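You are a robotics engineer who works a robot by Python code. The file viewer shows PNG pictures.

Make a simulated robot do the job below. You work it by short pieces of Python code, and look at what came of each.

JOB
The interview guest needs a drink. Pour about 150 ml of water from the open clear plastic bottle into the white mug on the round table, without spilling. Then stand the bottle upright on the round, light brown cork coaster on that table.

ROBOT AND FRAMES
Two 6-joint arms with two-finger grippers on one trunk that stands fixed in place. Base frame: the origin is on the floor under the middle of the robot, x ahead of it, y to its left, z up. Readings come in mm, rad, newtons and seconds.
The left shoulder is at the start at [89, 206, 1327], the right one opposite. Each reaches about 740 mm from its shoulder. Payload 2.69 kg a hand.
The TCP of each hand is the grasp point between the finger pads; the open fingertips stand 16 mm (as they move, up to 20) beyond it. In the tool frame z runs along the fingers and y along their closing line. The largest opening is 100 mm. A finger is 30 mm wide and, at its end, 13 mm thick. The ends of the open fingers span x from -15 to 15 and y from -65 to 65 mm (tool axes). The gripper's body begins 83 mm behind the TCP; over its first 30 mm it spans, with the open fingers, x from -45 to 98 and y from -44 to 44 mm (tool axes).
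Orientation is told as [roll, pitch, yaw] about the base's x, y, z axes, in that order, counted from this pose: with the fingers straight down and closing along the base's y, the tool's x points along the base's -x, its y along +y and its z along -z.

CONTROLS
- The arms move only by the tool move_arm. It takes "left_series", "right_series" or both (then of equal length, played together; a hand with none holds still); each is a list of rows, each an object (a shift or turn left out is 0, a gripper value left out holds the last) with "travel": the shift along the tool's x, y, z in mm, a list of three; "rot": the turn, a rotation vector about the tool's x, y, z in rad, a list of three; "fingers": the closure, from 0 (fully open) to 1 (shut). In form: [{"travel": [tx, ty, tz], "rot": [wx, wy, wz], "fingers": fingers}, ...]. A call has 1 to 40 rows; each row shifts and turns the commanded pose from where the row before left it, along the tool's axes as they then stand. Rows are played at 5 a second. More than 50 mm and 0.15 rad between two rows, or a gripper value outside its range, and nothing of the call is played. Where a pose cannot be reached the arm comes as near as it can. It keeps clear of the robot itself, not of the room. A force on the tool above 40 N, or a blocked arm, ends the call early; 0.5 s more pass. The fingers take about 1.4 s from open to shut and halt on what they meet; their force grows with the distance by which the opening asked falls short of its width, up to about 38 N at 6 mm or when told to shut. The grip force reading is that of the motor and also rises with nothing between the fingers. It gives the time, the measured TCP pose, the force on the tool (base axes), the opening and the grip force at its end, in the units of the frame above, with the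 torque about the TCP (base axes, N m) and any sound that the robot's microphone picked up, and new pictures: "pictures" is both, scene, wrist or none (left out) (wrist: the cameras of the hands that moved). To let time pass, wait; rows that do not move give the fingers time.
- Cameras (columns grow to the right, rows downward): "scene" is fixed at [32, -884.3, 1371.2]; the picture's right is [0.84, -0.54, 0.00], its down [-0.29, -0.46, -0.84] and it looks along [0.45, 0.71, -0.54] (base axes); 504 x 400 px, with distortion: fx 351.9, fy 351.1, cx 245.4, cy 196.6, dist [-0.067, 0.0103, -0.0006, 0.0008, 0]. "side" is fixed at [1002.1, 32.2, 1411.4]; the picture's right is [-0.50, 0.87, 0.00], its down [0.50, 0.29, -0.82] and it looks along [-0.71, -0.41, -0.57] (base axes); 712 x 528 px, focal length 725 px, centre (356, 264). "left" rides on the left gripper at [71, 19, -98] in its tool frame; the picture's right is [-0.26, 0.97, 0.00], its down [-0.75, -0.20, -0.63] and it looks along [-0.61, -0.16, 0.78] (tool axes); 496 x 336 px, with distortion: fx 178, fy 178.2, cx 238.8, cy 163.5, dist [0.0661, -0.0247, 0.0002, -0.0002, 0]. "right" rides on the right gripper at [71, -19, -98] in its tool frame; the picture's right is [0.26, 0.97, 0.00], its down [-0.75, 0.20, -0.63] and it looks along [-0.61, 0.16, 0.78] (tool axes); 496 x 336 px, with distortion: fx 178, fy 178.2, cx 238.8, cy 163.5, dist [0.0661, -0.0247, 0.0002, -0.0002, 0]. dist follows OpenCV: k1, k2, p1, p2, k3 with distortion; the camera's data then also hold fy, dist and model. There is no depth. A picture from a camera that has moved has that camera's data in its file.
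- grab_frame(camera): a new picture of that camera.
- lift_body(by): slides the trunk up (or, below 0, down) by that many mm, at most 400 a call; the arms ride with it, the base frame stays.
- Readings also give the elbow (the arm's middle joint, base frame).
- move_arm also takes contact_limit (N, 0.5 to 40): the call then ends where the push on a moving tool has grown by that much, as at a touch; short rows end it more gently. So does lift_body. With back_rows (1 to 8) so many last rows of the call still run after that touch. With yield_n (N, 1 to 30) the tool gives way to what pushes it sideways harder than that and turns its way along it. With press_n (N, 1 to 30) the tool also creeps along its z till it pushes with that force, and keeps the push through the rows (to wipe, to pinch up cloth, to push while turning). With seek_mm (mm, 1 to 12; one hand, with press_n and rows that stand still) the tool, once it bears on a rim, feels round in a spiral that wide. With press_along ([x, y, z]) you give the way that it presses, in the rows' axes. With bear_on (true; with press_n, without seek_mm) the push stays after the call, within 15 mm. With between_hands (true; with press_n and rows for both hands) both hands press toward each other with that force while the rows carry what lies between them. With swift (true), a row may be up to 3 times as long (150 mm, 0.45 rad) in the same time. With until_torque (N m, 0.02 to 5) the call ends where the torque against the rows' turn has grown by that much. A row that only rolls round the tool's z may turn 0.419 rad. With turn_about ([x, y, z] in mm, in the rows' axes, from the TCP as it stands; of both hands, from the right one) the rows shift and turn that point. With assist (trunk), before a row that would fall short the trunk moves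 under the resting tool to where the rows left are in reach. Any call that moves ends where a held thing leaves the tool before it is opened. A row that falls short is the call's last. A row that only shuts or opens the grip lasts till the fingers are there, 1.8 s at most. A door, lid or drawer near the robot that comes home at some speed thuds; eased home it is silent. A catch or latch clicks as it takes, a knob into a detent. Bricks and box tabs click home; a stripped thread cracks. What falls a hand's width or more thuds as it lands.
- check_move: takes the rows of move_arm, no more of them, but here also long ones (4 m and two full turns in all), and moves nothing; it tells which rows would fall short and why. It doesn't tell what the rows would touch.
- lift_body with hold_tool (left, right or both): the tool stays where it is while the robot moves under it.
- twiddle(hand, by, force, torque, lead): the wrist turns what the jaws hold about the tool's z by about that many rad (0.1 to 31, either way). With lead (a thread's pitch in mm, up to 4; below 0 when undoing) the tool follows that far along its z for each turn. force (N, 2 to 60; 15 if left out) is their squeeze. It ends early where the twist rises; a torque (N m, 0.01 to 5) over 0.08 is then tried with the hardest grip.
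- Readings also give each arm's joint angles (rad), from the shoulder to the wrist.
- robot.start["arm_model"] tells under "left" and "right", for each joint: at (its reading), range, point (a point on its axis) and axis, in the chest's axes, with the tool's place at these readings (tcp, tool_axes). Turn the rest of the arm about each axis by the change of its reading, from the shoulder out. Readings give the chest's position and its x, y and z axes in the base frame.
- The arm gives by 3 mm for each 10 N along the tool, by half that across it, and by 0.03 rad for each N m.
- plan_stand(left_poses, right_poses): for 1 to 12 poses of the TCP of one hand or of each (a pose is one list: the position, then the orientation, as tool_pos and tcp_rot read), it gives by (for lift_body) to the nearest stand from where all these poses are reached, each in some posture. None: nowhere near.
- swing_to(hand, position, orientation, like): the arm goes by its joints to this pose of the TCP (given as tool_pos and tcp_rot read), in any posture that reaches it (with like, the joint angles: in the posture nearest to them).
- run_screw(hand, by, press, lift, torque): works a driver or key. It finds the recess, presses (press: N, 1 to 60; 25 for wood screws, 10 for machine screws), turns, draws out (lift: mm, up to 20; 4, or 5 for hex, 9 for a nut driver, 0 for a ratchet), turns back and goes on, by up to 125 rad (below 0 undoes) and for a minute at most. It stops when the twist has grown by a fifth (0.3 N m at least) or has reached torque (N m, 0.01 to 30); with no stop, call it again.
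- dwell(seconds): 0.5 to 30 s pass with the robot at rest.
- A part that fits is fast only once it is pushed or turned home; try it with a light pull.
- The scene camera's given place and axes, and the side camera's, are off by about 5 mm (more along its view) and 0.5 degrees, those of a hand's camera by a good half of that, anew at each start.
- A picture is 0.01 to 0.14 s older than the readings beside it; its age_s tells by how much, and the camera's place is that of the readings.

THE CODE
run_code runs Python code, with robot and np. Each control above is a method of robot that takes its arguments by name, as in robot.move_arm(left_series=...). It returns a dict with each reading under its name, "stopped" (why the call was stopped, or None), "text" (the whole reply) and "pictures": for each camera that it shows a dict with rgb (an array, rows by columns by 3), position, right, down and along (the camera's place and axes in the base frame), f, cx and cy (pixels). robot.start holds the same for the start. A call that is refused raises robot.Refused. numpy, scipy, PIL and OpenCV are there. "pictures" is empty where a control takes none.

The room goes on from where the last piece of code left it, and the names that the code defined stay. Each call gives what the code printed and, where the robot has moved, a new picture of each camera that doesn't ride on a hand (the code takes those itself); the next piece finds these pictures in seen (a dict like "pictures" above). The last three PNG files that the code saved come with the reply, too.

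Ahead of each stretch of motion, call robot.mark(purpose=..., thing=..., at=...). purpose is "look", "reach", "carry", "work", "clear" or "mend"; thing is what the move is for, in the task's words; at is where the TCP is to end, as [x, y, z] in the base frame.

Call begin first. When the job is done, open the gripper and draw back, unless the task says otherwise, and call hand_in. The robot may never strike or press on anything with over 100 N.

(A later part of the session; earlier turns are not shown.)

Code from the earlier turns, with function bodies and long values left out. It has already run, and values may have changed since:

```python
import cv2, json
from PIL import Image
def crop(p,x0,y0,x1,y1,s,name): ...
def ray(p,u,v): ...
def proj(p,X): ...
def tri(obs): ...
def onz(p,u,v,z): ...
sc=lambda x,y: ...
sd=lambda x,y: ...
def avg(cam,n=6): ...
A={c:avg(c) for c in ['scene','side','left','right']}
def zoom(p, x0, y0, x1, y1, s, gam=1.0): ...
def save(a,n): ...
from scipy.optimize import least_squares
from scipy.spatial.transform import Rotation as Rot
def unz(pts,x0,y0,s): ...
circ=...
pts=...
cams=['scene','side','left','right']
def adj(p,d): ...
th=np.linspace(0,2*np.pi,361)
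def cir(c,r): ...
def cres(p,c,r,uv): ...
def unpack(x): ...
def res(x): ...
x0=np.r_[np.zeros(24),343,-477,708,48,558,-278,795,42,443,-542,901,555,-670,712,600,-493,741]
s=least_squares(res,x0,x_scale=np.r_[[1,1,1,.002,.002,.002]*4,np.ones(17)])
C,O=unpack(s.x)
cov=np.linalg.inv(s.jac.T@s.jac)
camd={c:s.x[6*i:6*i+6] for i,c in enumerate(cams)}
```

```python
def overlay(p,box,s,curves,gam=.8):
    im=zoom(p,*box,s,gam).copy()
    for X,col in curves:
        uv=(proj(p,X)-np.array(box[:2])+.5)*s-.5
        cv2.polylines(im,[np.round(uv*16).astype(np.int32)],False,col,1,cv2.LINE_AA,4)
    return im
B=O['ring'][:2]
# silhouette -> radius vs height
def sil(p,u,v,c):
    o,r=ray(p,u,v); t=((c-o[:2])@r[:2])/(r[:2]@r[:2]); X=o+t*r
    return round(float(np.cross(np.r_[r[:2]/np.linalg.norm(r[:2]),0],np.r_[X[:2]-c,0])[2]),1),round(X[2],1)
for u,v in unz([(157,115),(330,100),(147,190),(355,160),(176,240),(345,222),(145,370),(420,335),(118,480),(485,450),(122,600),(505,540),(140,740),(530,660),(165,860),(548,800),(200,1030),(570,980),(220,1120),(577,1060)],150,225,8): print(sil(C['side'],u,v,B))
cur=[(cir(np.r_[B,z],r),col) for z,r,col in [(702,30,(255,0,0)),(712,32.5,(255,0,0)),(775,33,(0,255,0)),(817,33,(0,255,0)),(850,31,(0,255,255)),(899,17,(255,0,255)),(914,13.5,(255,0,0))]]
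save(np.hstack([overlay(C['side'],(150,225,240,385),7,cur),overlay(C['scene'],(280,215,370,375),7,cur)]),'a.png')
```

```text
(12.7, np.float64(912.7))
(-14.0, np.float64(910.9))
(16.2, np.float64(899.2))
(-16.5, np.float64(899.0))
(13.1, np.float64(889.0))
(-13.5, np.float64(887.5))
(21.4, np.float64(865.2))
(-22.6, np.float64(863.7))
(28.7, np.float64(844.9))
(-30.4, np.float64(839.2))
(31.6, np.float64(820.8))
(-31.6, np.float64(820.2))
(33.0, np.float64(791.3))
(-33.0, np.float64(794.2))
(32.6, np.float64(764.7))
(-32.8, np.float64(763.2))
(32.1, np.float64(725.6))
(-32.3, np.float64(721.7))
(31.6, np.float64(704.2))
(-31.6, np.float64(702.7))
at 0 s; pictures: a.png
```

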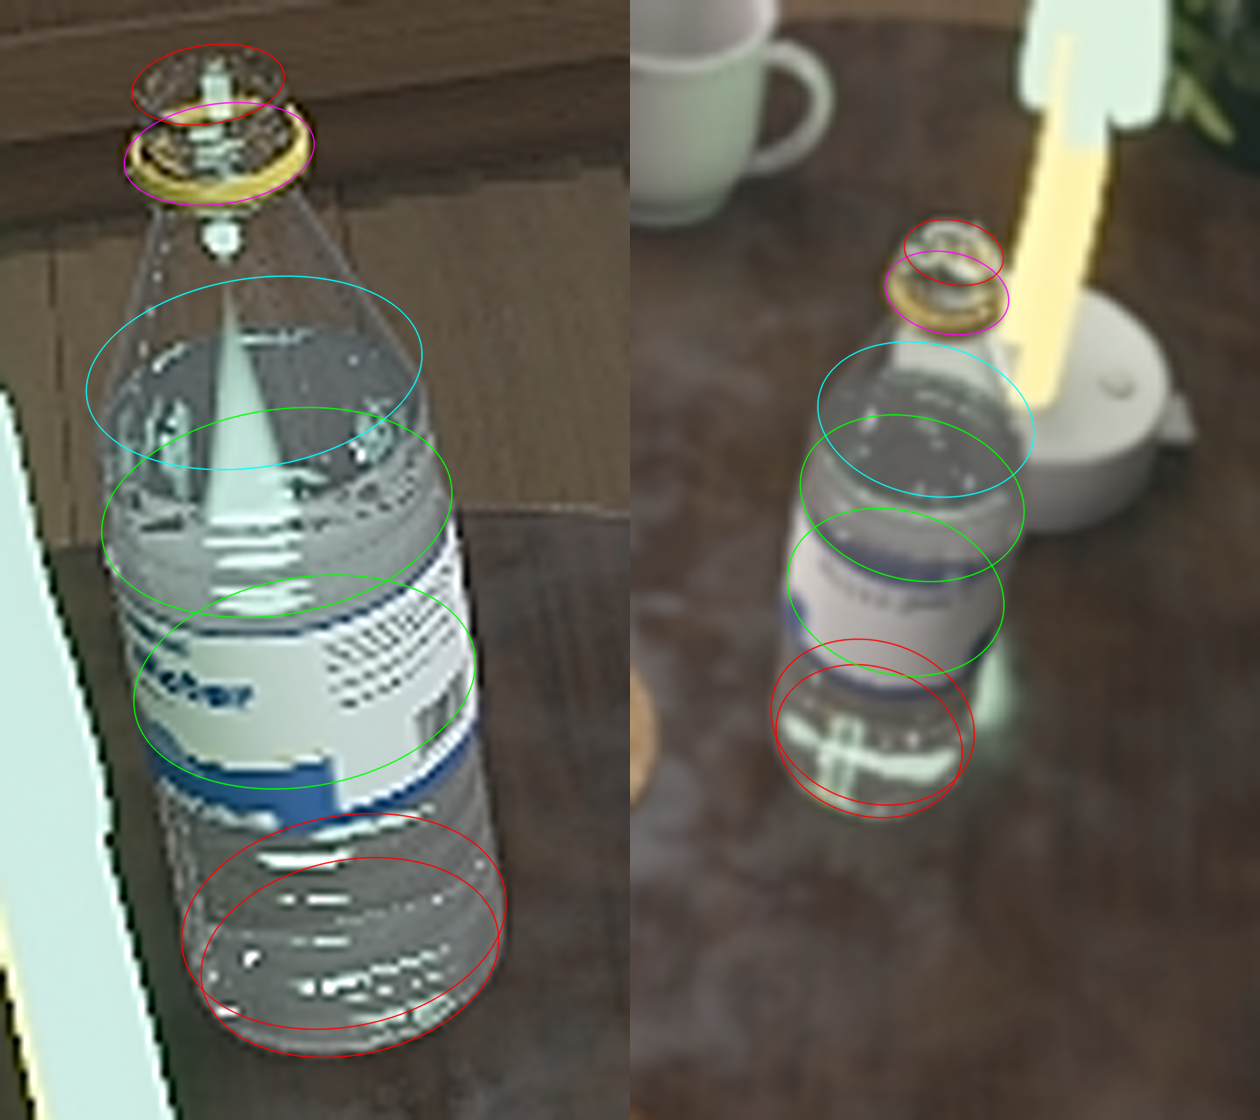

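```python
# lamp outline on its plane
stem=tri([(C['side'],*sd(520,683)[1:]),(C['left'],*unz([(790,640)],0,0,6)[0])]);print('stem',stem)
o=C['side']['position'];n=np.cross(ray(C['side'],*sd(520,683)[1:])[1],[0,0,1]);n/=np.linalg.norm(n);print(n)
for u,v in unz([(722,617),(790,640),(345,745),(370,885),(570,945),(755,915),(882,800),(790,740)],0,0,6):
    oo,r=ray(C['left'],u,v);t=((o-oo)@n)/(r@n);print((oo+t*r).round())
AM=robot.start['arm_model']['right']
R0=np.array([[-1,0,0],[0,1,0],[0,0,-1.]])
def RfromRPY(r): return Rot.from_euler('xyz',r).as_matrix()@R0
def RPY(R): return Rot.from_matrix(R@R0.T).as_euler('xyz')
def fk(q,cz,pts=False):
    R=np.eye(3);t=np.zeros(3);P=[]
    for i in range(7):
        p=np.array(AM['point'][i]);P.append(R@p+t+[0,0,cz])
        if i==2: continue
        a=np.array(AM['axis'][i]);Ri=Rot.from_rotvec(a/np.linalg.norm(a)*(q[i]-AM['at'][i])).as_matrix()
        t=t+R@(p-Ri@p);R=R@Ri
    X=R@np.array(AM['tcp'])+t+[0,0,cz];Rt=R@np.array(AM['tool_axes']).T
    return (X,Rt,np.array(P)) if pts else (X,Rt)
idx=[0,1,3,4,5,6];rng=np.array(AM['range'])
def ik(X,R,cz,q0,lim=False):
    def f(x):
        q=np.zeros(7);q[idx]=x;Y,S=fk(q,cz)
        return np.r_[(Y-X)/200,Rot.from_matrix(S@R.T).as_rotvec()]
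    s=least_squares(f,np.array(q0)[idx],method='lm')
    q=np.zeros(7);q[idx]=s.x;return q,np.linalg.norm(s.fun)
def graspR(psi,phi,camup=False):
    R=Rot.from_euler('z',psi).as_matrix()@Rot.from_euler('y',-(np.pi/2-phi)).as_matrix()@R0
    return R@np.diag([-1,-1,1.]) if camup else R
from scipy.spatial.transform import Slerp
q0=np.array(robot.start['right_joint angles']);X0=np.array(robot.start['right_tool_pos']);Rs=RfromRPY(robot.start['right_tcp_rot'])
def follow(poses,q,cz):
    Q=[]
    for i,(X,R) in enumerate(poses):
        q,e=ik(X,R,cz[i] if hasattr(cz,'__len__') else cz,q);Q.append(np.r_[q,e])
    return np.array(Q)
def lin(a,b,n):
    sl=Slerp([0,1],Rot.from_matrix([a[1],b[1]]))
    return [(a[0]+(b[0]-a[0])*t,sl(t).as_matrix()) for t in np.linspace(0,1,n+1)[1:]]
M=O['mug'][:3].copy();K=O['coaster'][:3].copy()
np.set_printoptions(suppress=True,linewidth=150)
d=np.radians
for dz in(-150,-250,-330):
  for phi in (20,30):
    psi=d(-45);cz=1305.8+dz
    a=np.array([np.cos(psi),np.sin(psi),0]);l=np.array([-a[1],a[0],0])
    Rg=graspR(psi,d(phi));G=np.r_[B,790]
    pre=(G-a*90+[0,0,30],Rg)
    Rp=Rot.from_rotvec(-a*d(82)).as_matrix()@Rg
    Pp=np.r_[M[:2],805]-l*130
    poses=lin((X0+[0,0,dz],Rs),pre,8)+lin(pre,(G,Rg),2)+lin((G,Rg),(Pp+[0,0,20],Rg),3)+lin((Pp+[0,0,20],Rg),(Pp,Rp),6)
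    Q=follow(poses,q0,cz)
    print(dz,phi);print(Q[[3,7,9,12,15,18]].round(2))
```

```text
stem (array([ 585. , -459.7,  730.7]), [0.3, 0.3])
[-0.76308238  0.64630123  0.        ]
[ 565. -484.  734.]
[ 585. -460.  730.]
[ 537. -517.  921.]
[ 568. -480.  985.]
[ 608. -433.  986.]
[ 635. -401.  941.]
[ 641. -394.  837.]
[ 609. -432.  817.]
-150 20
[[-0.33  1.54  0.    2.45 -2.46  1.3  -1.84  0.  ]
 [-0.32  0.74  0.    2.06 -3.57  1.08 -1.84  0.  ]
 [-0.09  0.76  0.    1.6  -3.53  0.81 -1.83  0.  ]
 [-0.04  0.27  0.    1.99 -3.8   1.13 -2.21  0.  ]
 [ 0.05  0.08  0.    1.83 -4.19  1.19 -2.78  0.  ]
 [ 0.13 -0.02  0.    1.55 -4.64  1.18 -3.14  0.  ]]
-150 30
[[-0.31  1.57  0.    2.38 -2.32  1.26 -1.89  0.  ]
 [-0.28  0.88  0.    2.06 -3.26  1.17 -1.88  0.  ]
 [-0.06  0.86  0.    1.58 -3.2   0.87 -1.99  0.  ]
 [ 0.03  0.38  0.    2.01 -3.55  1.33 -2.26  0.  ]
 [ 0.15  0.11  0.    1.81 -4.1   1.41 -2.85  0.  ]
 [ 0.26 -0.02  0.    1.41 -4.64  1.39 -3.12  0.  ]]
-250 20
[[-0.37  2.03  0.    2.49 -2.32  1.05 -1.49  0.  ]
 [-0.28  1.15  0.    2.32 -3.25  1.42 -1.7   0.  ]
 [-0.11  1.06  0.    1.89 -3.23  1.08 -1.82  0.  ]
 [ 0.09  0.45  0.    2.27 -3.6   1.52 -2.35  0.  ]
 [ 0.13  0.17  0.    2.15 -4.03  1.45 -3.09  0.  ]
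 [ 0.12 -0.    0.    1.96 -4.46  1.24 -3.57  0.  ]]
-250 30
[[-0.55  2.41  0.    2.43 -2.33  0.72 -1.19  0.  ]
 [-1.31  3.16  0.    2.15 -2.81  1.19  0.34  0.  ]
 [-1.46  3.07  0.    1.69 -2.85  0.87  0.23  0.  ]
 [-1.16  3.65  0.    1.89 -2.32  0.73  0.27  0.  ]
 [-1.24  3.66  0.    1.52 -1.54  0.8  -1.11  0.  ]
 [-1.52  3.71  0.    1.13 -1.4   1.24 -1.89  0.  ]]
-330 20
[[-0.42  2.49  0.    2.54 -2.33  0.84 -1.09  0.06]
 [-1.07  3.04  0.    2.32 -2.76  1.35  0.16  0.  ]
 [-1.23  2.96  0.    1.88 -2.83  1.06  0.07  0.  ]
 [-0.97  3.65  0.    2.03 -2.26  0.84  0.22  0.  ]
 [-1.03  3.68  0.    1.78 -1.77  0.85 -0.89  0.  ]
 [-1.21  3.73  0.    1.57 -1.61  1.11 -1.66  0.  ]]
-330 30
[[-0.26  2.2   0.    2.43 -2.01  0.98 -1.58  0.08]
 [-0.18  1.79  0.    2.33 -2.61  1.37 -1.36  0.  ]
 [-0.04  1.46  0.    1.92 -2.69  1.18 -1.81  0.  ]
 [ 0.4   0.8   0.    2.32 -3.12  2.01 -2.25  0.  ]
 [ 0.4   0.31  0.    2.26 -3.97  1.95 -3.32  0.  ]
 [ 0.32  0.02  0.    2.06 -4.52  1.52 -3.82  0.  ]]
at 0 s; pictures: none, as the robot has not moved
```

```python
def margin(Q): 
    m=np.minimum(Q[:,idx]-rng[idx,0],rng[idx,1]-Q[:,idx]); return m.min(0)
for camup,phi in((True,0),(True,6),(False,22),(False,30)):
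 for dz in(-120,-180,-240,-300):
  for pg,pp in((-45,-45),(-45,-33),(-45,-58)):
    cz=1305.8+dz;psi=d(pg)
    a=np.array([np.cos(psi),np.sin(psi),0])
    Rg=graspR(psi,d(phi),camup);G=np.r_[B,785]
    pre=(G-a*90+[0,0,20],Rg)
    psi=d(pp);a2=np.array([np.cos(psi),np.sin(psi),0]);l=np.array([-a2[1],a2[0],0]);R2=graspR(psi,d(phi),camup)
    Rp=Rot.from_rotvec(-a2*d(84)).as_matrix()@R2
    Pp=np.r_[M[:2],805]-l*133
    poses=[pre]+lin(pre,(G,Rg),2)+lin((G,Rg),(Pp+[0,0,20],R2),3)+lin((Pp+[0,0,20],R2),(Pp,Rp),4)+lin((Pp,Rp),(np.r_[K[:2],790],Rg),5)
    Q=follow(poses,np.array([-.3,.75,0,2.06,-.4,-1.1,-1.84 if camup else 1.3]),cz)
    print(camup,phi,dz,pp,'marg',margin(Q).round(2),'min|q6|',np.abs(Q[:,5]).min().round(2),'err',Q[:,7].max().round(3),'pour',Q[9,idx].round(2))
```

```text
True 0 -120 -45 marg [0.83 0.5  0.65 0.84 1.15 0.66] min|q6| 0.76 err 0.0 pour [ 0.01  0.1   1.05 -1.95 -0.86 -2.34]
True 0 -120 -33 marg [0.83 0.65 0.65 0.76 1.2  0.89] min|q6| 0.61 err 0.0 pour [-0.    0.25  1.05 -2.09 -0.65 -2.12]
True 0 -120 -58 marg [0.83 0.36 0.65 0.84 0.88 0.56] min|q6| 0.76 err 0.0 pour [ 0.07 -0.03  0.97 -1.88 -1.13 -2.44]
True 0 -180 -45 marg [0.74 0.47 1.01 1.11 1.22 0.33] min|q6| 0.68 err 0.0 pour [-0.05  0.08  1.36 -1.75 -0.79 -2.67]
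True 0 -180 -33 marg [0.74 0.64 1.02 1.04 1.25 0.5 ] min|q6| 0.56 err 0.0 pour [-0.06  0.24  1.35 -1.78 -0.57 -2.5 ]
True 0 -180 -58 marg [0.74 0.32 0.98 1.07 0.95 0.27] min|q6| 0.68 err 0.0 pour [ 0.01 -0.06  1.29 -1.79 -1.05 -2.73]
True 0 -240 -45 marg [ 0.7   0.44  0.75  1.33  1.23 -0.02] min|q6| 0.69 err 0.0 pour [-0.05  0.05  1.61 -1.53 -0.77 -3.02]
True 0 -240 -33 marg [0.7  0.61 0.75 1.35 1.23 0.04] min|q6| 0.56 err 0.0 pour [-0.07  0.22  1.6  -1.41 -0.56 -2.97]
True 0 -240 -58 marg [ 0.7   0.29  0.71  1.18  0.99 -0.01] min|q6| 0.69 err 0.0 pour [ 0.01 -0.1   1.55 -1.69 -1.02 -3.01]
True 0 -300 -45 marg [ 0.69  0.41  0.5   1.56  1.12 -0.39] min|q6| 0.77 err 0.0 pour [-0.    0.02  1.83 -1.31 -0.82 -3.39]
True 0 -300 -33 marg [ 0.69  0.59  0.5   1.66  1.12 -0.43] min|q6| 0.66 err 0.0 pour [-0.03  0.19  1.84 -1.05 -0.66 -3.43]
True 0 -300 -58 marg [ 0.69  0.25  0.47  1.29  0.98 -0.31] min|q6| 0.77 err 0.0 pour [ 0.05 -0.14  1.75 -1.57 -1.02 -3.31]
True 6 -120 -45 marg [0.8  0.46 0.8  0.98 1.04 0.6 ] min|q6| 0.63 err 0.0 pour [ 0.06  0.07  1.   -1.88 -0.96 -2.41]
True 6 -120 -33 marg [0.8  0.6  0.8  0.88 1.26 0.75] min|q6| 0.53 err 0.0 pour [ 0.03  0.2   1.02 -1.98 -0.74 -2.25]
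True 6 -120 -58 marg [0.8  0.34 0.8  1.03 0.76 0.54] min|q6| 0.63 err 0.0 pour [ 0.15 -0.05  0.88 -1.82 -1.24 -2.46]
True 6 -180 -45 marg [0.72 0.43 0.92 1.14 1.1  0.28] min|q6| 0.61 err 0.0 pour [ 0.    0.04  1.32 -1.72 -0.9  -2.72]
True 6 -180 -33 marg [0.72 0.58 0.92 1.15 1.3  0.38] min|q6| 0.54 err 0.0 pour [-0.03  0.18  1.33 -1.71 -0.67 -2.62]
True 6 -180 -58 marg [0.72 0.29 0.89 1.11 0.83 0.25] min|q6| 0.61 err 0.0 pour [ 0.08 -0.08  1.22 -1.76 -1.18 -2.75]
True 6 -240 -45 marg [ 0.69  0.39  0.65  1.32  1.12 -0.04] min|q6| 0.69 err 0.0 pour [ 0.    0.01  1.57 -1.55 -0.89 -3.04]
True 6 -240 -33 marg [ 0.69  0.55  0.65  1.45  1.21 -0.02] min|q6| 0.66 err 0.0 pour [-0.03  0.16  1.58 -1.41 -0.67 -3.03]
True 6 -240 -58 marg [ 0.69  0.25  0.63  1.18  0.86 -0.02] min|q6| 0.69 err 0.0 pour [ 0.07 -0.12  1.48 -1.68 -1.15 -3.02]
True 6 -300 -45 marg [ 0.7   0.37  0.4   1.49  1.03 -0.37] min|q6| 0.83 err 0.0 pour [ 0.05 -0.01  1.78 -1.37 -0.93 -3.37]
True 6 -300 -33 marg [ 0.7   0.54  0.4   1.73  1.04 -0.42] min|q6| 0.76 err 0.0 pour [ 0.02  0.14  1.81 -1.13 -0.76 -3.42]
True 6 -300 -58 marg [ 0.7   0.22  0.38  1.26  0.85 -0.29] min|q6| 0.83 err 0.0 pour [ 0.12 -0.14  1.68 -1.6  -1.15 -3.29]
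False 22 -120 -45 marg [0.76 0.38 0.75 1.16 0.74 1.24] min|q6| 0.51 err 0.0 pour [ 0.24  0.    0.78 -1.71 -1.26  0.67]
False 22 -120 -33 marg [0.76 0.48 0.84 1.09 0.99 1.24] min|q6| 0.51 err 0.0 pour [ 0.17  0.09  0.87 -1.78 -1.01  0.7 ]
False 22 -120 -58 marg [0.76 0.28 0.53 1.27 0.47 1.24] min|q6| 0.51 err 0.0 pour [ 0.38 -0.07  0.57 -1.6  -1.54  0.73]
False 22 -180 -45 marg [0.73 0.35 0.65 1.22 0.78 1.61] min|q6| 0.71 err 0.0 pour [ 0.17 -0.02  1.14 -1.64 -1.23  0.37]
False 22 -180 -33 marg [0.73 0.46 0.65 1.24 1.03 1.61] min|q6| 0.71 err 0.0 pour [ 0.11  0.07  1.21 -1.62 -0.97  0.38]
False 22 -180 -58 marg [0.73 0.25 0.65 1.24 0.49 1.61] min|q6| 0.71 err 0.0 pour [ 0.29 -0.09  0.98 -1.62 -1.52  0.41]
False 22 -240 -45 marg [0.73 0.34 0.39 1.3  0.78 1.78] min|q6| 0.91 err 0.0 pour [ 0.17 -0.04  1.39 -1.57 -1.22  0.1 ]
False 22 -240 -33 marg [0.73 0.44 0.39 1.4  0.92 1.78] min|q6| 0.91 err 0.0 pour [ 0.11  0.06  1.46 -1.46 -0.99  0.07]
False 22 -240 -58 marg [0.73 0.23 0.39 1.24 0.5  1.78] min|q6| 0.91 err 0.0 pour [ 0.27 -0.1   1.25 -1.63 -1.5   0.15]
False 22 -300 -45 marg [0.77 0.34 0.17 1.37 0.62 1.83] min|q6| 1.12 err 0.0 pour [ 0.22 -0.04  1.59 -1.49 -1.25 -0.16]
False 22 -300 -33 marg [0.77 0.45 0.17 1.55 0.66 1.83] min|q6| 1.04 err 0.0 pour [ 0.16  0.05  1.67 -1.32 -1.04 -0.22]
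False 22 -300 -58 marg [0.77 0.25 0.17 1.25 0.49 1.83] min|q6| 1.12 err 0.0 pour [ 0.31 -0.11  1.46 -1.61 -1.51 -0.09]
False 30 -120 -45 marg [0.78 0.36 0.58 1.25 0.6  1.67] min|q6| 0.63 err 0.0 pour [ 0.36 -0.01  0.61 -1.61 -1.41  0.7 ]
False 30 -120 -33 marg [0.78 0.44 0.72 1.17 0.85 1.67] min|q6| 0.63 err 0.0 pour [ 0.27  0.06  0.75 -1.69 -1.16  0.68]
False 30 -120 -58 marg [0.78 0.28 0.26 1.43 0.35 1.67] min|q6| 0.63 err 0.0 pour [ 0.56 -0.06  0.29 -1.44 -1.65  0.85]
False 30 -180 -45 marg [0.76 0.35 0.53 1.28 0.62 1.85] min|q6| 0.86 err 0.0 pour [ 0.28 -0.02  1.01 -1.58 -1.39  0.38]
False 30 -180 -33 marg [0.76 0.43 0.53 1.28 0.87 1.85] min|q6| 0.86 err 0.0 pour [ 0.2   0.04  1.11 -1.59 -1.14  0.36]
False 30 -180 -58 marg [0.76 0.26 0.53 1.33 0.34 1.85] min|q6| 0.86 err 0.0 pour [ 0.4  -0.08  0.82 -1.53 -1.67  0.46]
False 30 -240 -45 marg [0.77 0.35 0.29 1.31 0.61 1.9 ] min|q6| 1.07 err 0.0 pour [ 0.27 -0.04  1.28 -1.55 -1.39  0.12]
False 30 -240 -33 marg [0.77 0.42 0.29 1.38 0.7  1.9 ] min|q6| 1.07 err 0.0 pour [ 0.2   0.03  1.37 -1.48 -1.15  0.08]
False 30 -240 -58 marg [0.77 0.27 0.29 1.3  0.34 1.9 ] min|q6| 1.07 err 0.0 pour [ 0.38 -0.08  1.12 -1.57 -1.67  0.19]
False 30 -300 -45 marg [0.8  0.36 0.1  1.36 0.38 1.87] min|q6| 1.25 err 0.0 pour [ 0.31 -0.04  1.48 -1.51 -1.42 -0.12]
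False 30 -300 -33 marg [0.8  0.43 0.1  1.49 0.44 1.87] min|q6| 1.2 err 0.0 pour [ 0.24  0.03  1.57 -1.38 -1.2  -0.18]
False 30 -300 -58 marg [0.8  0.3  0.1  1.28 0.31 1.87] min|q6| 1.25 err 0.0 pour [ 0.41 -0.08  1.32 -1.58 -1.68 -0.05]
at 0 s; pictures: none, as the robot has not moved
```

```python
psi=d(-45);a=np.array([np.cos(psi),np.sin(psi),0]);l=np.array([-a[1],a[0],0])
Rg=graspR(psi,0,True);G=np.r_[B,786];cz=1305.8-150
PRE=G-a*105+[0,0,22]
qp,e=ik(PRE,Rg,cz,np.array([-.3,.75,0,2.06,-.4,-1.1,-1.84]));print(qp.round(2),e,PRE,RPY(Rg))
for t in np.linspace(0,1,11):
    X,R,P=fk(q0+(qp-q0)*t,cz,True);print(round(t,1),X.round(),R[:,2].round(2),'wrist',P[5].round(),'elbow',P[3].round(),'dist bottle',np.linalg.norm(X[:2]-B).round(),'mug',np.linalg.norm(X[:2]-M[:2]).round())
Pp=np.r_[M[:2],805]-l*133;Rp=Rot.from_rotvec(-a*d(84)).as_matrix()@Rg
print(robot.plan_stand(right_poses=[list(PRE)+list(RPY(Rg)),list(G)+list(RPY(Rg)),list(Pp)+list(RPY(Rp)),[K[0],K[1],790]+list(RPY(Rg))])['text'])
for i in range(4):
    r=robot.dwell(seconds=3);print(r['right_wrist_force'],r['right_wrist_torque'],r['time'])
print(r['text'])
```

```text
solution.py:74: UserWarning: Gimbal lock detected. Setting third angle to zero since it is not possible to uniquely determine all angles.
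[-0.32  0.35  0.    1.41 -1.74 -0.76 -0.86] 2.1891374514832715e-15 [ 364.81555435 -469.4985273   808.        ] [-2.35619449  1.57079633  0.        ]
0.0 [ 230. -303.  968.] [ 0. -0. -1.] wrist [ 230. -303. 1173.] elbow [  95. -494. 1214.] dist bottle 319.0 mug 327.0
0.1 [ 283. -270.  959.] [ 0.18  0.25 -0.95] wrist [ 247. -322. 1154.] elbow [  91. -500. 1172.] dist bottle 315.0 mug 273.0
0.2 [ 336. -252.  961.] [ 0.37  0.43 -0.82] wrist [ 260. -340. 1130.] elbow [  84. -499. 1131.] dist bottle 309.0 mug 222.0
0.3 [ 386. -253.  968.] [ 0.57  0.51 -0.65] wrist [ 270. -357. 1100.] elbow [  76. -493. 1090.] dist bottle 296.0 mug 172.0
0.4 [ 429. -272.  972.] [ 0.74  0.49 -0.46] wrist [ 276. -372. 1066.] elbow [  66. -481. 1051.] dist bottle 272.0 mug 128.0
0.5 [ 459. -305.  969.] [ 0.89  0.37 -0.28] wrist [ 277. -382. 1027.] elbow [  55. -464. 1015.] dist bottle 239.0 mug 100.0
0.6 [ 474. -348.  956.] [ 0.97  0.18 -0.14] wrist [ 274. -386.  984.] elbow [  43. -441.  981.] dist bottle 199.0 mug 106.0
0.7 [ 471. -393.  930.] [ 1.   -0.05 -0.04] wrist [ 266. -383.  939.] elbow [  31. -413.  952.] dist bottle 154.0 mug 140.0
0.8 [ 450. -432.  894.] [ 0.96 -0.29  0.  ] wrist [ 254. -372.  893.] elbow [  19. -381.  927.] dist bottle 112.0 mug 184.0
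0.9 [ 414. -459.  852.] [ 0.86 -0.52  0.01] wrist [ 238. -353.  849.] elbow [   8. -346.  907.] dist bottle 88.0 mug 228.0
1.0 [ 365. -469.  808.] [ 0.71 -0.71 -0.  ] wrist [ 220. -325.  808.] elbow [  -1. -308.  892.] dist bottle 105.0 mug 268.0
by: -200.0
[-0.5, -0.2, -0.6] [-0.01, 0.04, 0.01] 3.0
[0.4, 0.8, -0.7] [0.02, -0.01, 0.01] 6.0
[0.5, -0.4, 0.1] [-0.01, -0.03, 0.02] 9.0
[0.2, -0.2, 0.1] [0.01, -0.01, 0.01] 12.0
time: 12.0
left_tool_pos: [521.6, -80.6, 1211.8]
left_tcp_rot: [0.001, 0.0, 0.001]
left_wrist_force: [0.0, -0.2, 0.2]
left_mean force: [-0.05, -0.05, -0.03]
left_wrist_torque: [0.0, 0.02, 0.01]
left_finger_gap: 99.8
left_finger_force: 0.1
left_joint angles: [1.758, -0.091, 0.0, 0.284, -2.775, 1.888, -2.611]
left_elbow: [343.5, 78.4, 1368.8]
right_tool_pos: [229.8, -302.9, 1116.7]
right_tcp_rot: [0.0, -0.001, 0.0]
right_wrist_force: [0.2, -0.2, 0.1]
right_mean force: [-0.17, -0.04, 0.04]
right_wrist_torque: [0.01, -0.01, 0.01]
right_finger_gap: 99.9
right_finger_force: 0.1
right_joint angles: [-0.047, 1.777, 0.0, 2.419, -1.468, 1.386, -2.313]
right_elbow: [95.1, -494.2, 1361.9]
trunk travel left (down, up): [-863.0, 77.0]
chest position: [-0.1, 0.2, 1305.8]
chest axes: [[1.0, 0.0, -0.0001], [0.0, 1.0, 0.0002], [0.0001, -0.0002, 1.0]]
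at 12 s; pictures: scene, side
```

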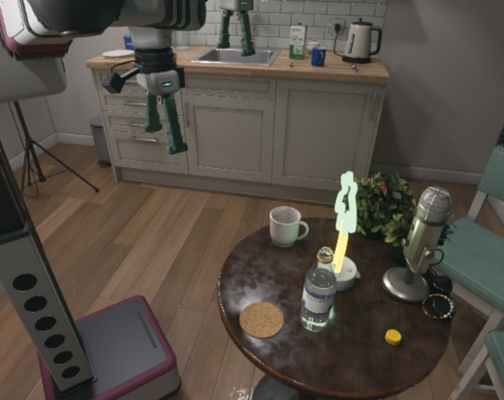

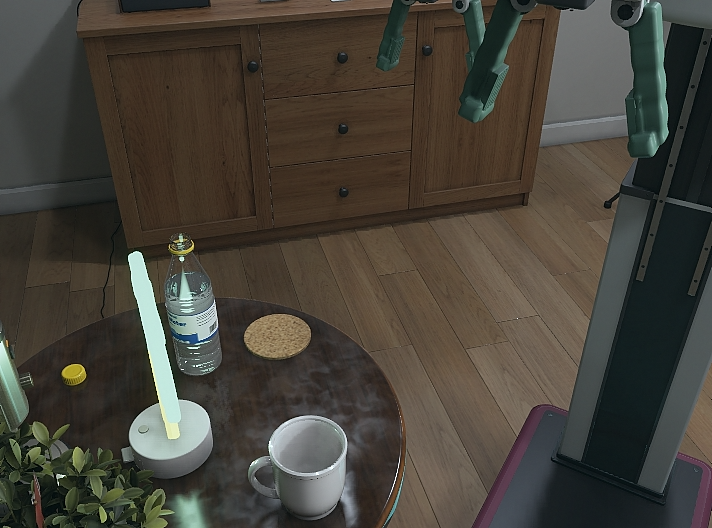

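```python
import warnings;warnings.filterwarnings('ignore')
for nm,(X,R) in dict(pre=(PRE,Rg),G=(G,Rg),pour=(Pp,Rp),K=(np.r_[K[:2],790],Rg)).items():
    print(nm,robot.plan_stand(right_poses=[list(X)+list(RPY(R))])['text'])
hand=np.array([[x,y,z] for x in(-15,15) for y in(-65,-50,50,65) for z in(16,-30,-70)]+[[x,y,z] for x in(-45,30,98) for y in(-44,44) for z in(-83,-113)])
def clear_b(X,R):
    P=X+hand@R.T;r=np.interp(P[:,2],[701,835,887,912],[33,33,17,17]);dr=np.linalg.norm(P[:,:2]-B,axis=1)-r
    return np.hypot(np.maximum(dr,0),np.maximum(P[:,2]-912,0)).min()
for dz in(-150,-170):
 for back,up in((105,22),(140,20),(160,20),(160,40),(180,30)):
    cz=1305.8+dz;PRE=G-a*back+[0,0,up]
    qp,e=ik(PRE,Rg,cz,qp)
    cl=[clear_b(*fk(q0+(qp-q0)*t,cz)) for t in np.linspace(0,1,41)]
    print(dz,back,up,qp.round(2),'min clearance',round(min(cl)))
```

```text
pre by: -200.0
G by: -200.0
pour by: -200.0
K by: -200.0
-150 105 22 [-0.32  0.35  0.    1.41 -1.74 -0.76 -0.86] min clearance 14
-150 140 20 [-0.4   0.28  0.    1.48 -1.81 -0.77 -0.86] min clearance 41
-150 160 20 [-0.45  0.24  0.    1.52 -1.86 -0.77 -0.85] min clearance 57
-150 160 40 [-0.47  0.24  0.    1.62 -1.78 -0.75 -0.95] min clearance 69
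-150 180 30 [-0.51  0.19  0.    1.61 -1.88 -0.76 -0.89] min clearance 79
-170 105 22 [-0.34  0.35  0.    1.5  -1.65 -0.75 -0.97] min clearance 19
-170 140 20 [-0.43  0.28  0.    1.58 -1.73 -0.75 -0.96] min clearance 48
-170 160 20 [-0.47  0.24  0.    1.62 -1.78 -0.75 -0.95] min clearance 63
-170 160 40 [-0.49  0.24  0.    1.71 -1.7  -0.74 -1.06] min clearance 75
-170 180 30 [-0.53  0.19  0.    1.7  -1.8  -0.73 -0.99] min clearance 85
at 12 s; pictures: scene, side
```

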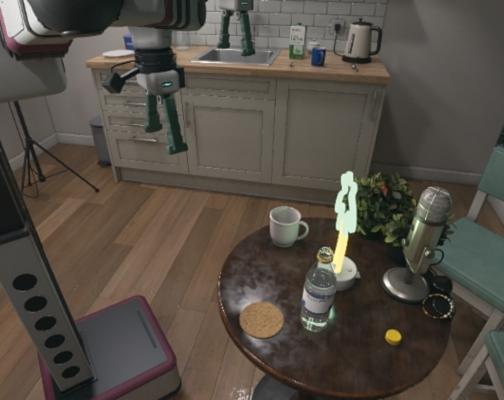

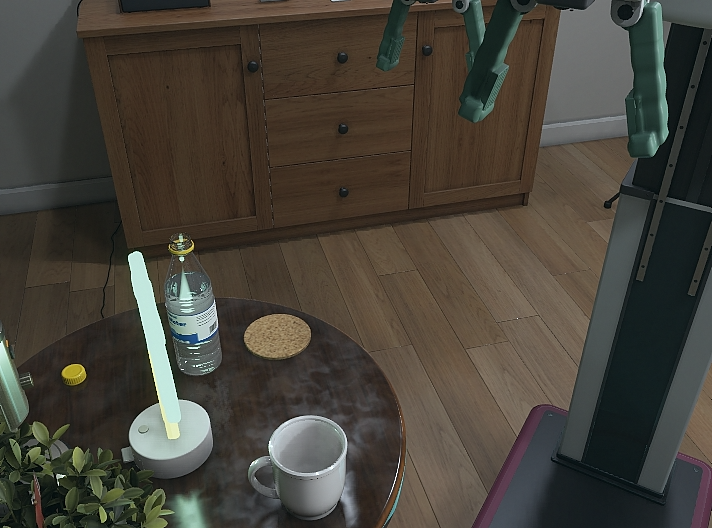

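```python
PRE=G-a*155+[0,0,25];cz=1305.8-175
qp,e=ik(PRE,Rg,cz,qp)
robot.mark(purpose='reach',thing='open clear plastic bottle',at=[float(v) for v in G])
r=robot.lift_body(by=-175);print(r['stopped'],r['right_tool_pos'],r['chest position'])
r=robot.swing_to(hand='right',position=[float(v) for v in PRE],orientation=[float(v) for v in RPY(Rg)],like=[float(v) for v in qp])
print(r['text']);print(qp.round(3))
A1={c:avg(c) for c in ['scene','side','left','right']}
save(zoom(A1['right'],0,0,496,336,2.5,.8),'a.png');save(zoom(A1['left'],0,0,496,336,2.5,.8),'b.png')
```

```text
None [229.7, -303.3, 943.0] [0.3, -0.1, 1129.5]
time: 17.7
left_tool_pos: [519.9, -79.1, 1035.9]
left_tcp_rot: [0.001, 0.0, 0.001]
left_wrist_force: [0.2, 0.0, 0.3]
left_wrist_torque: [0.0, 0.03, -0.02]
left_finger_gap: 99.8
left_finger_force: 0.0
left_joint angles: [1.756, -0.091, 0.0, 0.291, -2.775, 1.895, -2.609]
left_elbow: [343.7, 75.6, 1190.7]
right_tool_pos: [329.4, -434.7, 811.2]
right_tcp_rot: [-2.819, 1.568, -0.466]
right_wrist_force: [-0.6, -0.1, 0.4]
right_wrist_torque: [0.03, -0.03, -0.01]
right_finger_gap: 99.9
right_finger_force: 0.1
right_joint angles: [-0.473, 0.25, 0.0, 1.66, -1.728, -0.745, -1.014]
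right_elbow: [-43.6, -276.1, 872.9]
trunk travel left (down, up): [-688.0, 252.0]
chest position: [0.4, -0.1, 1129.5]
chest axes: [[1.0, 0.0, -0.0001], [0.0, 1.0, 0.0001], [0.0001, -0.0001, 1.0]]
[-0.47   0.25   0.     1.654 -1.729 -0.743 -1.01 ]
at 18 s; pictures: scene, side, a.png, b.png
```

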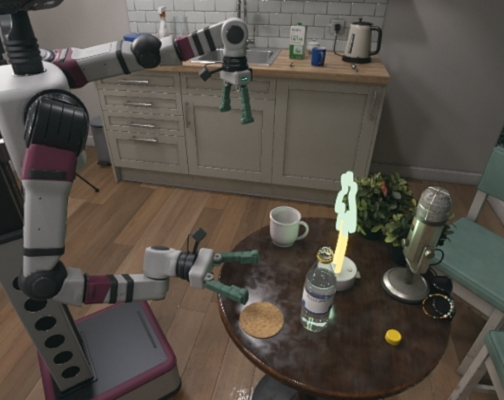

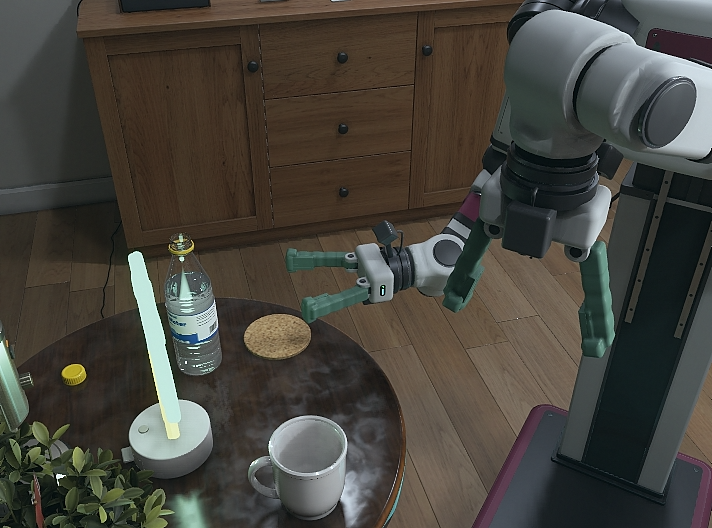

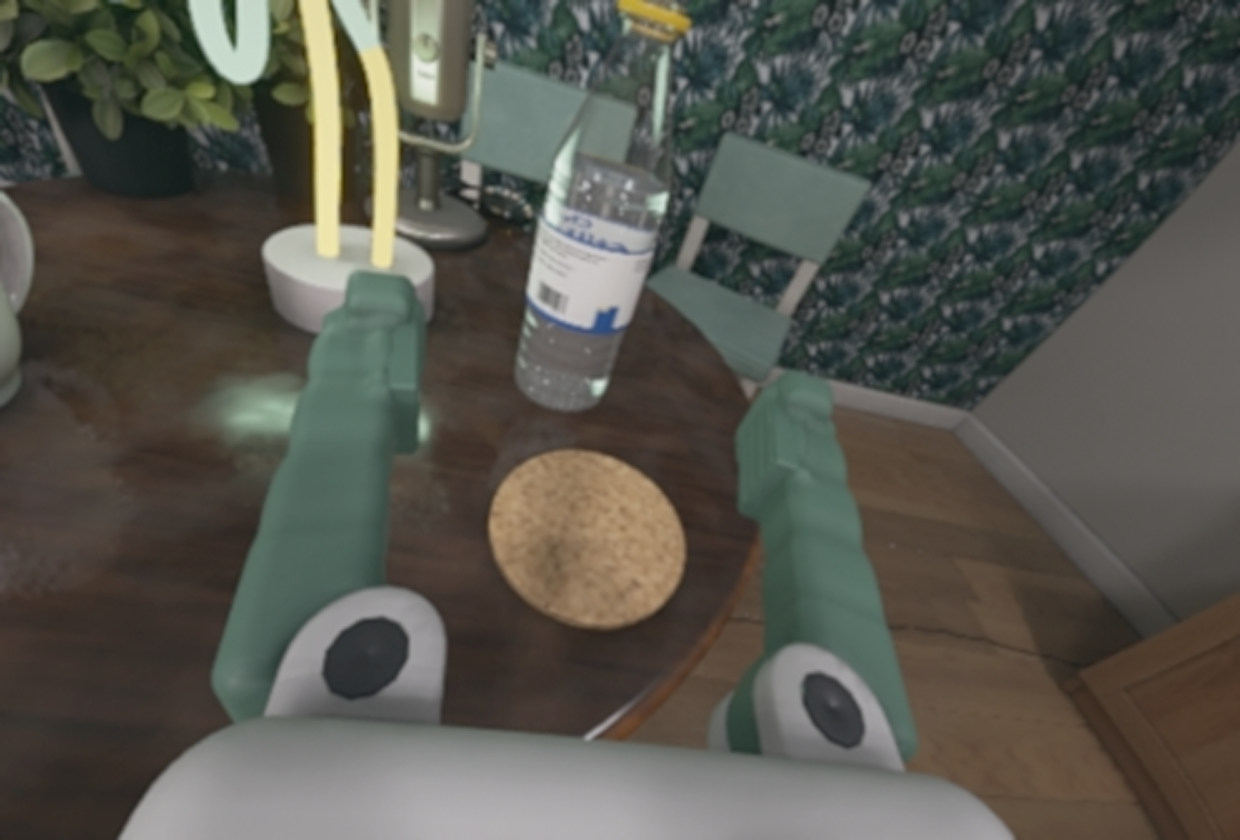

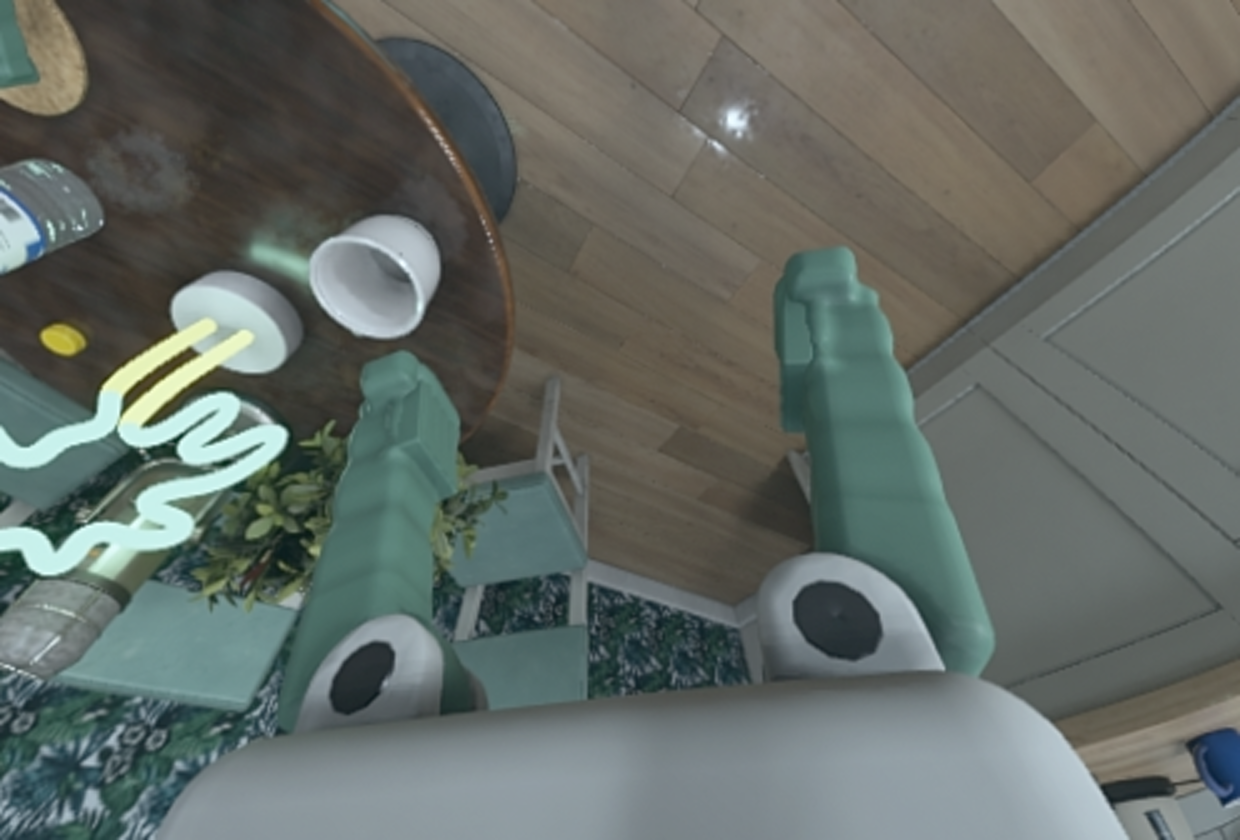

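```python
def camR(p): return np.stack([p['right'],p['down'],p['along']],1)
def corr(c,p):
    dd=camd[c]
    if c in('left','right'):
        T=camR(p)@camR(A[c]).T; dd=np.r_[T@dd[:3],T@dd[3:]]
    return adj(p,dd)
C1={c:corr(c,A1[c]) for c in cams}
Xc=np.array(r['right_tool_pos']);Rc=RfromRPY(r['right_tcp_rot']);print(Rc.round(3))
def box(X,R,xs,ys,z): return X+np.array([[xs[0],ys[0],z],[xs[1],ys[0],z],[xs[1],ys[1],z],[xs[0],ys[1],z],[xs[0],ys[0],z]])@R.T
cur=[(cir(np.r_[B,z],rr),col) for z,rr,col in [(702,30,(255,0,0)),(766,33,(0,255,0)),(813,33,(0,255,0)),(837,30.5,(0,255,255)),(899,16.5,(255,0,255))]]+[(cir(K,50.6),(255,0,0)),(cir(M,43.5),(255,0,0))]
fing=[(box(Xc,Rc,(-15,15),ys,16),(255,255,0)) for ys in((-65,-52),(52,65))]
save(overlay(C1['right'],(120,0,350,260),4.5,cur+fing),'a.png')
save(np.hstack([overlay(C1['side'],(270,215,420,345),5,fing),overlay(C1['scene'],(170,215,300,345),5,fing)]),'b.png')
save(overlay(C1['left'],(0,0,200,160),5,cur),'c.png')
```

```text
[[-0.002 -0.709  0.705]
 [ 0.001 -0.705 -0.709]
 [ 1.    -0.001  0.003]]
at 18 s; pictures: a.png, b.png, c.png
```

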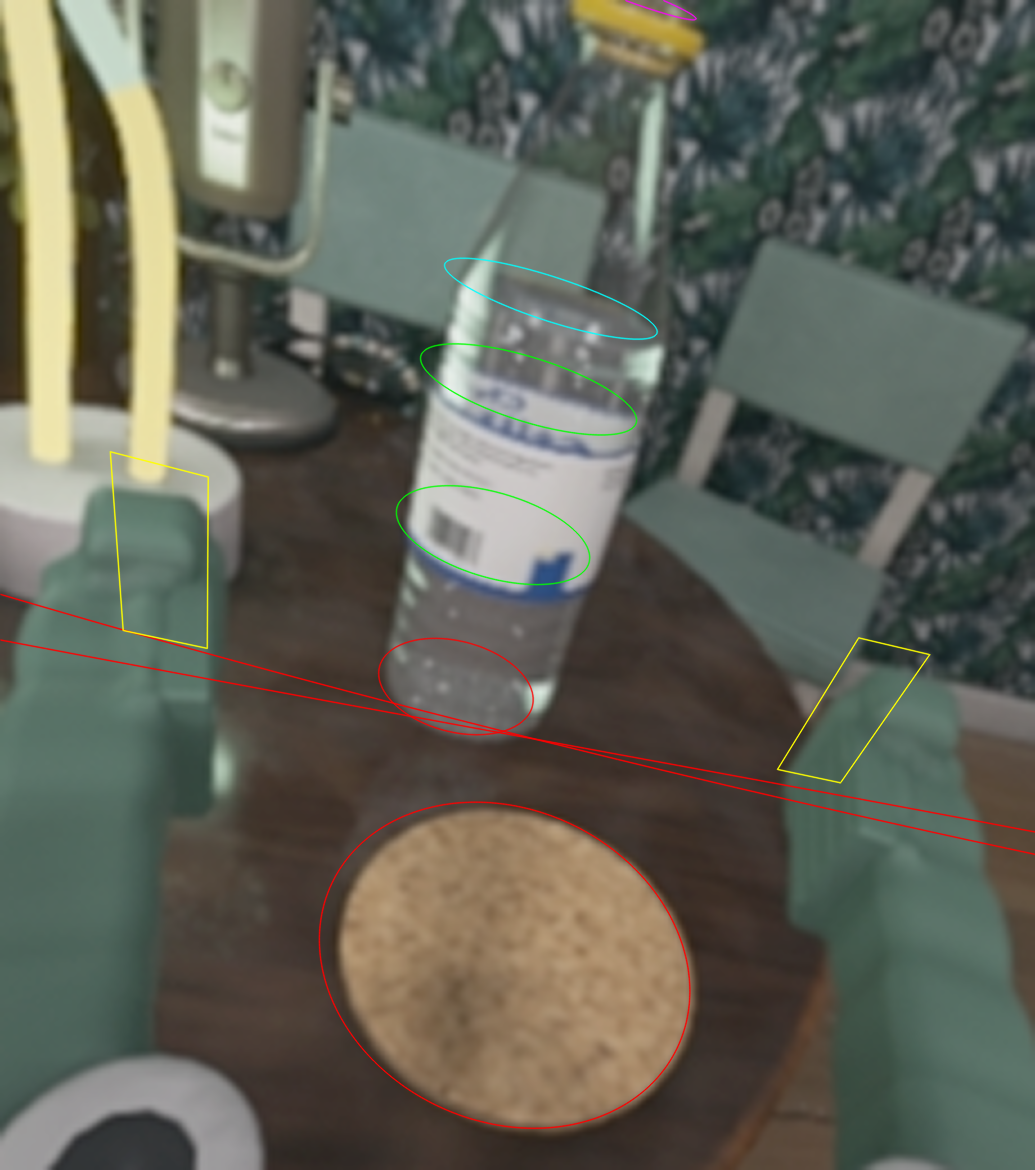

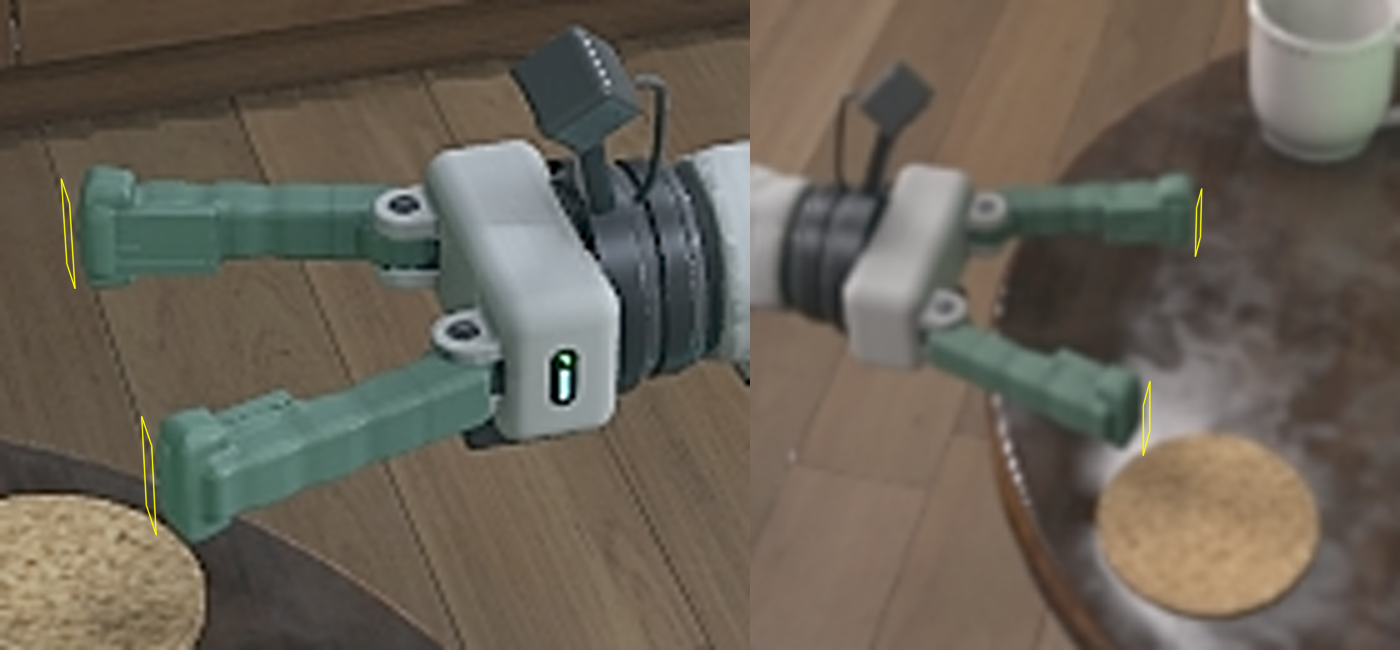

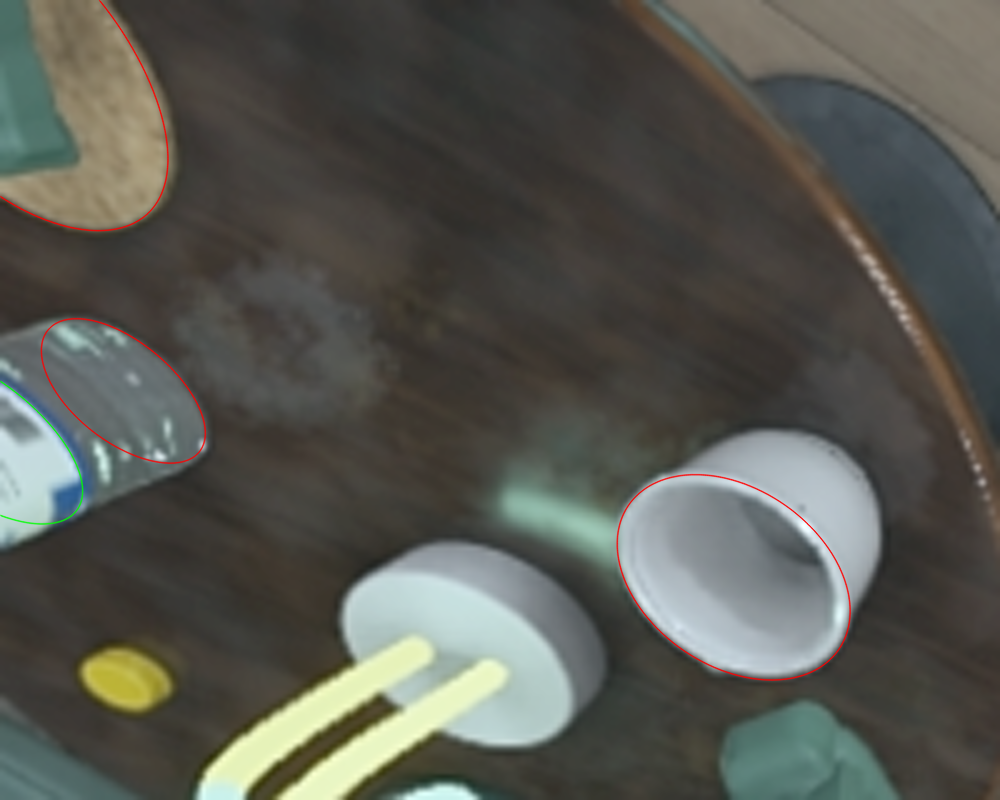

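```python
views={'scene':('scene',A['scene']),'side':('side',A['side']),'left':('left',A['left']),'right':('right',A['right']),'left1':('left',A1['left']),'right1':('right',A1['right'])}
circ[('right1','coaster')]=unz([(340,945),(360,870),(420,822),(490,808),(570,825),(645,875),(690,950),(695,1010),(670,1080),(610,1122),(530,1132),(440,1100),(370,1030)],120,0,4.5)
circ[('left1','mug')]=unz([(618,540),(635,495),(695,474),(760,490),(820,545),(848,610),(830,660),(775,679),(700,660),(640,605)],0,0,5)
circ[('left1','coaster')]=unz([(108,5),(150,60),(175,140),(160,205),(105,233),(40,220)],0,0,5)
pts[('left1','cap')]=unz([(127,680)],0,0,5)[0]
pts[('right1','ring')]=unz([(638,20)],120,0,4.5)[0]
sils={'right1':unz([(432,400),(418,470),(407,535),(637,455),(615,520),(592,585)],120,0,4.5),'side':unz([(140,740),(530,660),(165,860),(548,800)],150,225,8)}
pins={('right1',-1):unz([(366,657)],0,0,2.5)[0],('right1',1):unz([(833,709)],0,0,2.5)[0],('side',1):unz([(405,204)],270,215,5)[0],('side',-1):unz([(462,331)],270,215,5)[0],('scene',-1):unz([(238,208)],170,215,5)[0],('scene',1):unz([(195,307)],170,215,5)[0]}
X1,R1=Xc.copy(),Rc.copy()
def unpack2(x):
    Cc={}
    for j,(v,(c,p)) in enumerate(views.items()):
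        dd=x[6*cams.index(c):][:6]
        if c in('left','right'):
            T=camR(p)@camR(A[c]).T; dd=np.r_[T@dd[:3],T@dd[3:]]+x[45+6*(j-2):][:6]
        Cc[v]=adj(p,dd)
    o=x[24:]
    return Cc,{'coaster':o[0:4],'mug':o[4:8],'ring':o[8:11],'cap':o[11:14],'btn':o[14:17],'rb':o[17:18],'pin':o[18:21]}
def res2(x):
    Cc,Oo=unpack2(x); r=[]
    for (c,o),uv in circ.items(): r+=list(cres(Cc[c],Oo[o][:3],Oo[o][3],uv)/0.6)
    for (c,o),uv in pts.items(): r+=list((proj(Cc[c],Oo[o])[0]-uv)/(0.5 if c!='right1' else 1.5))
    for c,uv in sils.items():
        for u,v in uv:
            o,rr=ray(Cc[c],u,v);n=rr[:2]/np.linalg.norm(rr[:2]);w=Oo['ring'][:2]-o[:2]
            r.append((abs(n[0]*w[1]-n[1]*w[0])-Oo['rb'][0])/0.7)
    for (c,sg),uv in pins.items(): r+=list((proj(Cc[c],X1+R1@(Oo['pin']*[1,sg,1]))[0]-uv)/0.6)
    for i,c in enumerate(cams):
        k=1 if i<2 else .55
        r+=list(x[6*i:6*i+3]/(4*k))+list(x[6*i+3:6*i+6]/(0.007*k))
    for j in range(4): r+=list(x[45+6*j:][:3]/.7)+list(x[48+6*j:][:3]/.002)
    return np.array(r)
x0=np.r_[s.x,33,15,30,-72,np.zeros(24)]
s2=least_squares(res2,x0,x_scale=np.r_[[1,1,1,.002,.002,.002]*4,np.ones(21),[1,1,1,.002,.002,.002]*4])
C,O=unpack2(s2.x); print({k:v.round(1) for k,v in O.items()}); print(s2.x[:24].reshape(4,6).round(4)); print(np.sqrt(np.mean(s2.fun**2)),np.abs(s2.fun).max())
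cov=np.linalg.inv(s2.jac.T@s2.jac); print(np.sqrt(np.diag(cov))[24:45].round(1))
camd={c:s2.x[6*i:6*i+6] for i,c in enumerate(cams)}
B=O['ring'][:2].copy();M=O['mug'][:3].copy();K=O['coaster'][:3].copy()
dzb=O['ring'][2]-898.8
cur=[(cir(np.r_[B,z+dzb],rr),col) for z,rr,col in [(702,30,(255,0,0)),(765,33,(0,255,0)),(812,33,(0,255,0)),(837,30.5,(0,255,255)),(899,16.5,(255,0,255)),(912,13.3,(255,0,0))]]+[(cir(K,O['coaster'][3]),(255,0,0))]
save(np.hstack([overlay(C['right1'],(180,0,300,180),6,cur),overlay(C['side'],(150,215,240,395),6,cur)]),'a.png')
```

```text
{'coaster': array([ 339.4, -481. ,  703. ,   50.9]), 'mug': array([ 556.2, -284.3,  787.6,   43.7]), 'ring': array([ 439.1, -547.5,  896.8]), 'cap': array([ 551. , -680.1,  703.6]), 'btn': array([ 596.3, -501.1,  733.8]), 'rb': array([32.9]), 'pin': array([  9.9,  31.3, -75.2])}
[[-1.0348 -5.0645  1.7334 -0.0085  0.0042 -0.0061]
 [ 0.1367 -0.8678  0.4714  0.0006 -0.001  -0.0073]
 [ 0.2912 -0.852   0.1957 -0.0021 -0.0002  0.0036]
 [-1.9956 -0.508  -0.1584  0.0001  0.0013  0.0001]]
0.5431923392610283 1.7376812093212288
[1.1 1.  1.7 0.2 1.4 1.  1.6 0.2 1.3 1.1 1.4 1.6 1.5 2.  1.7 1.4 2.  0.2 1.7 0.5 1.3]
at 18 s; pictures: a.png
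```

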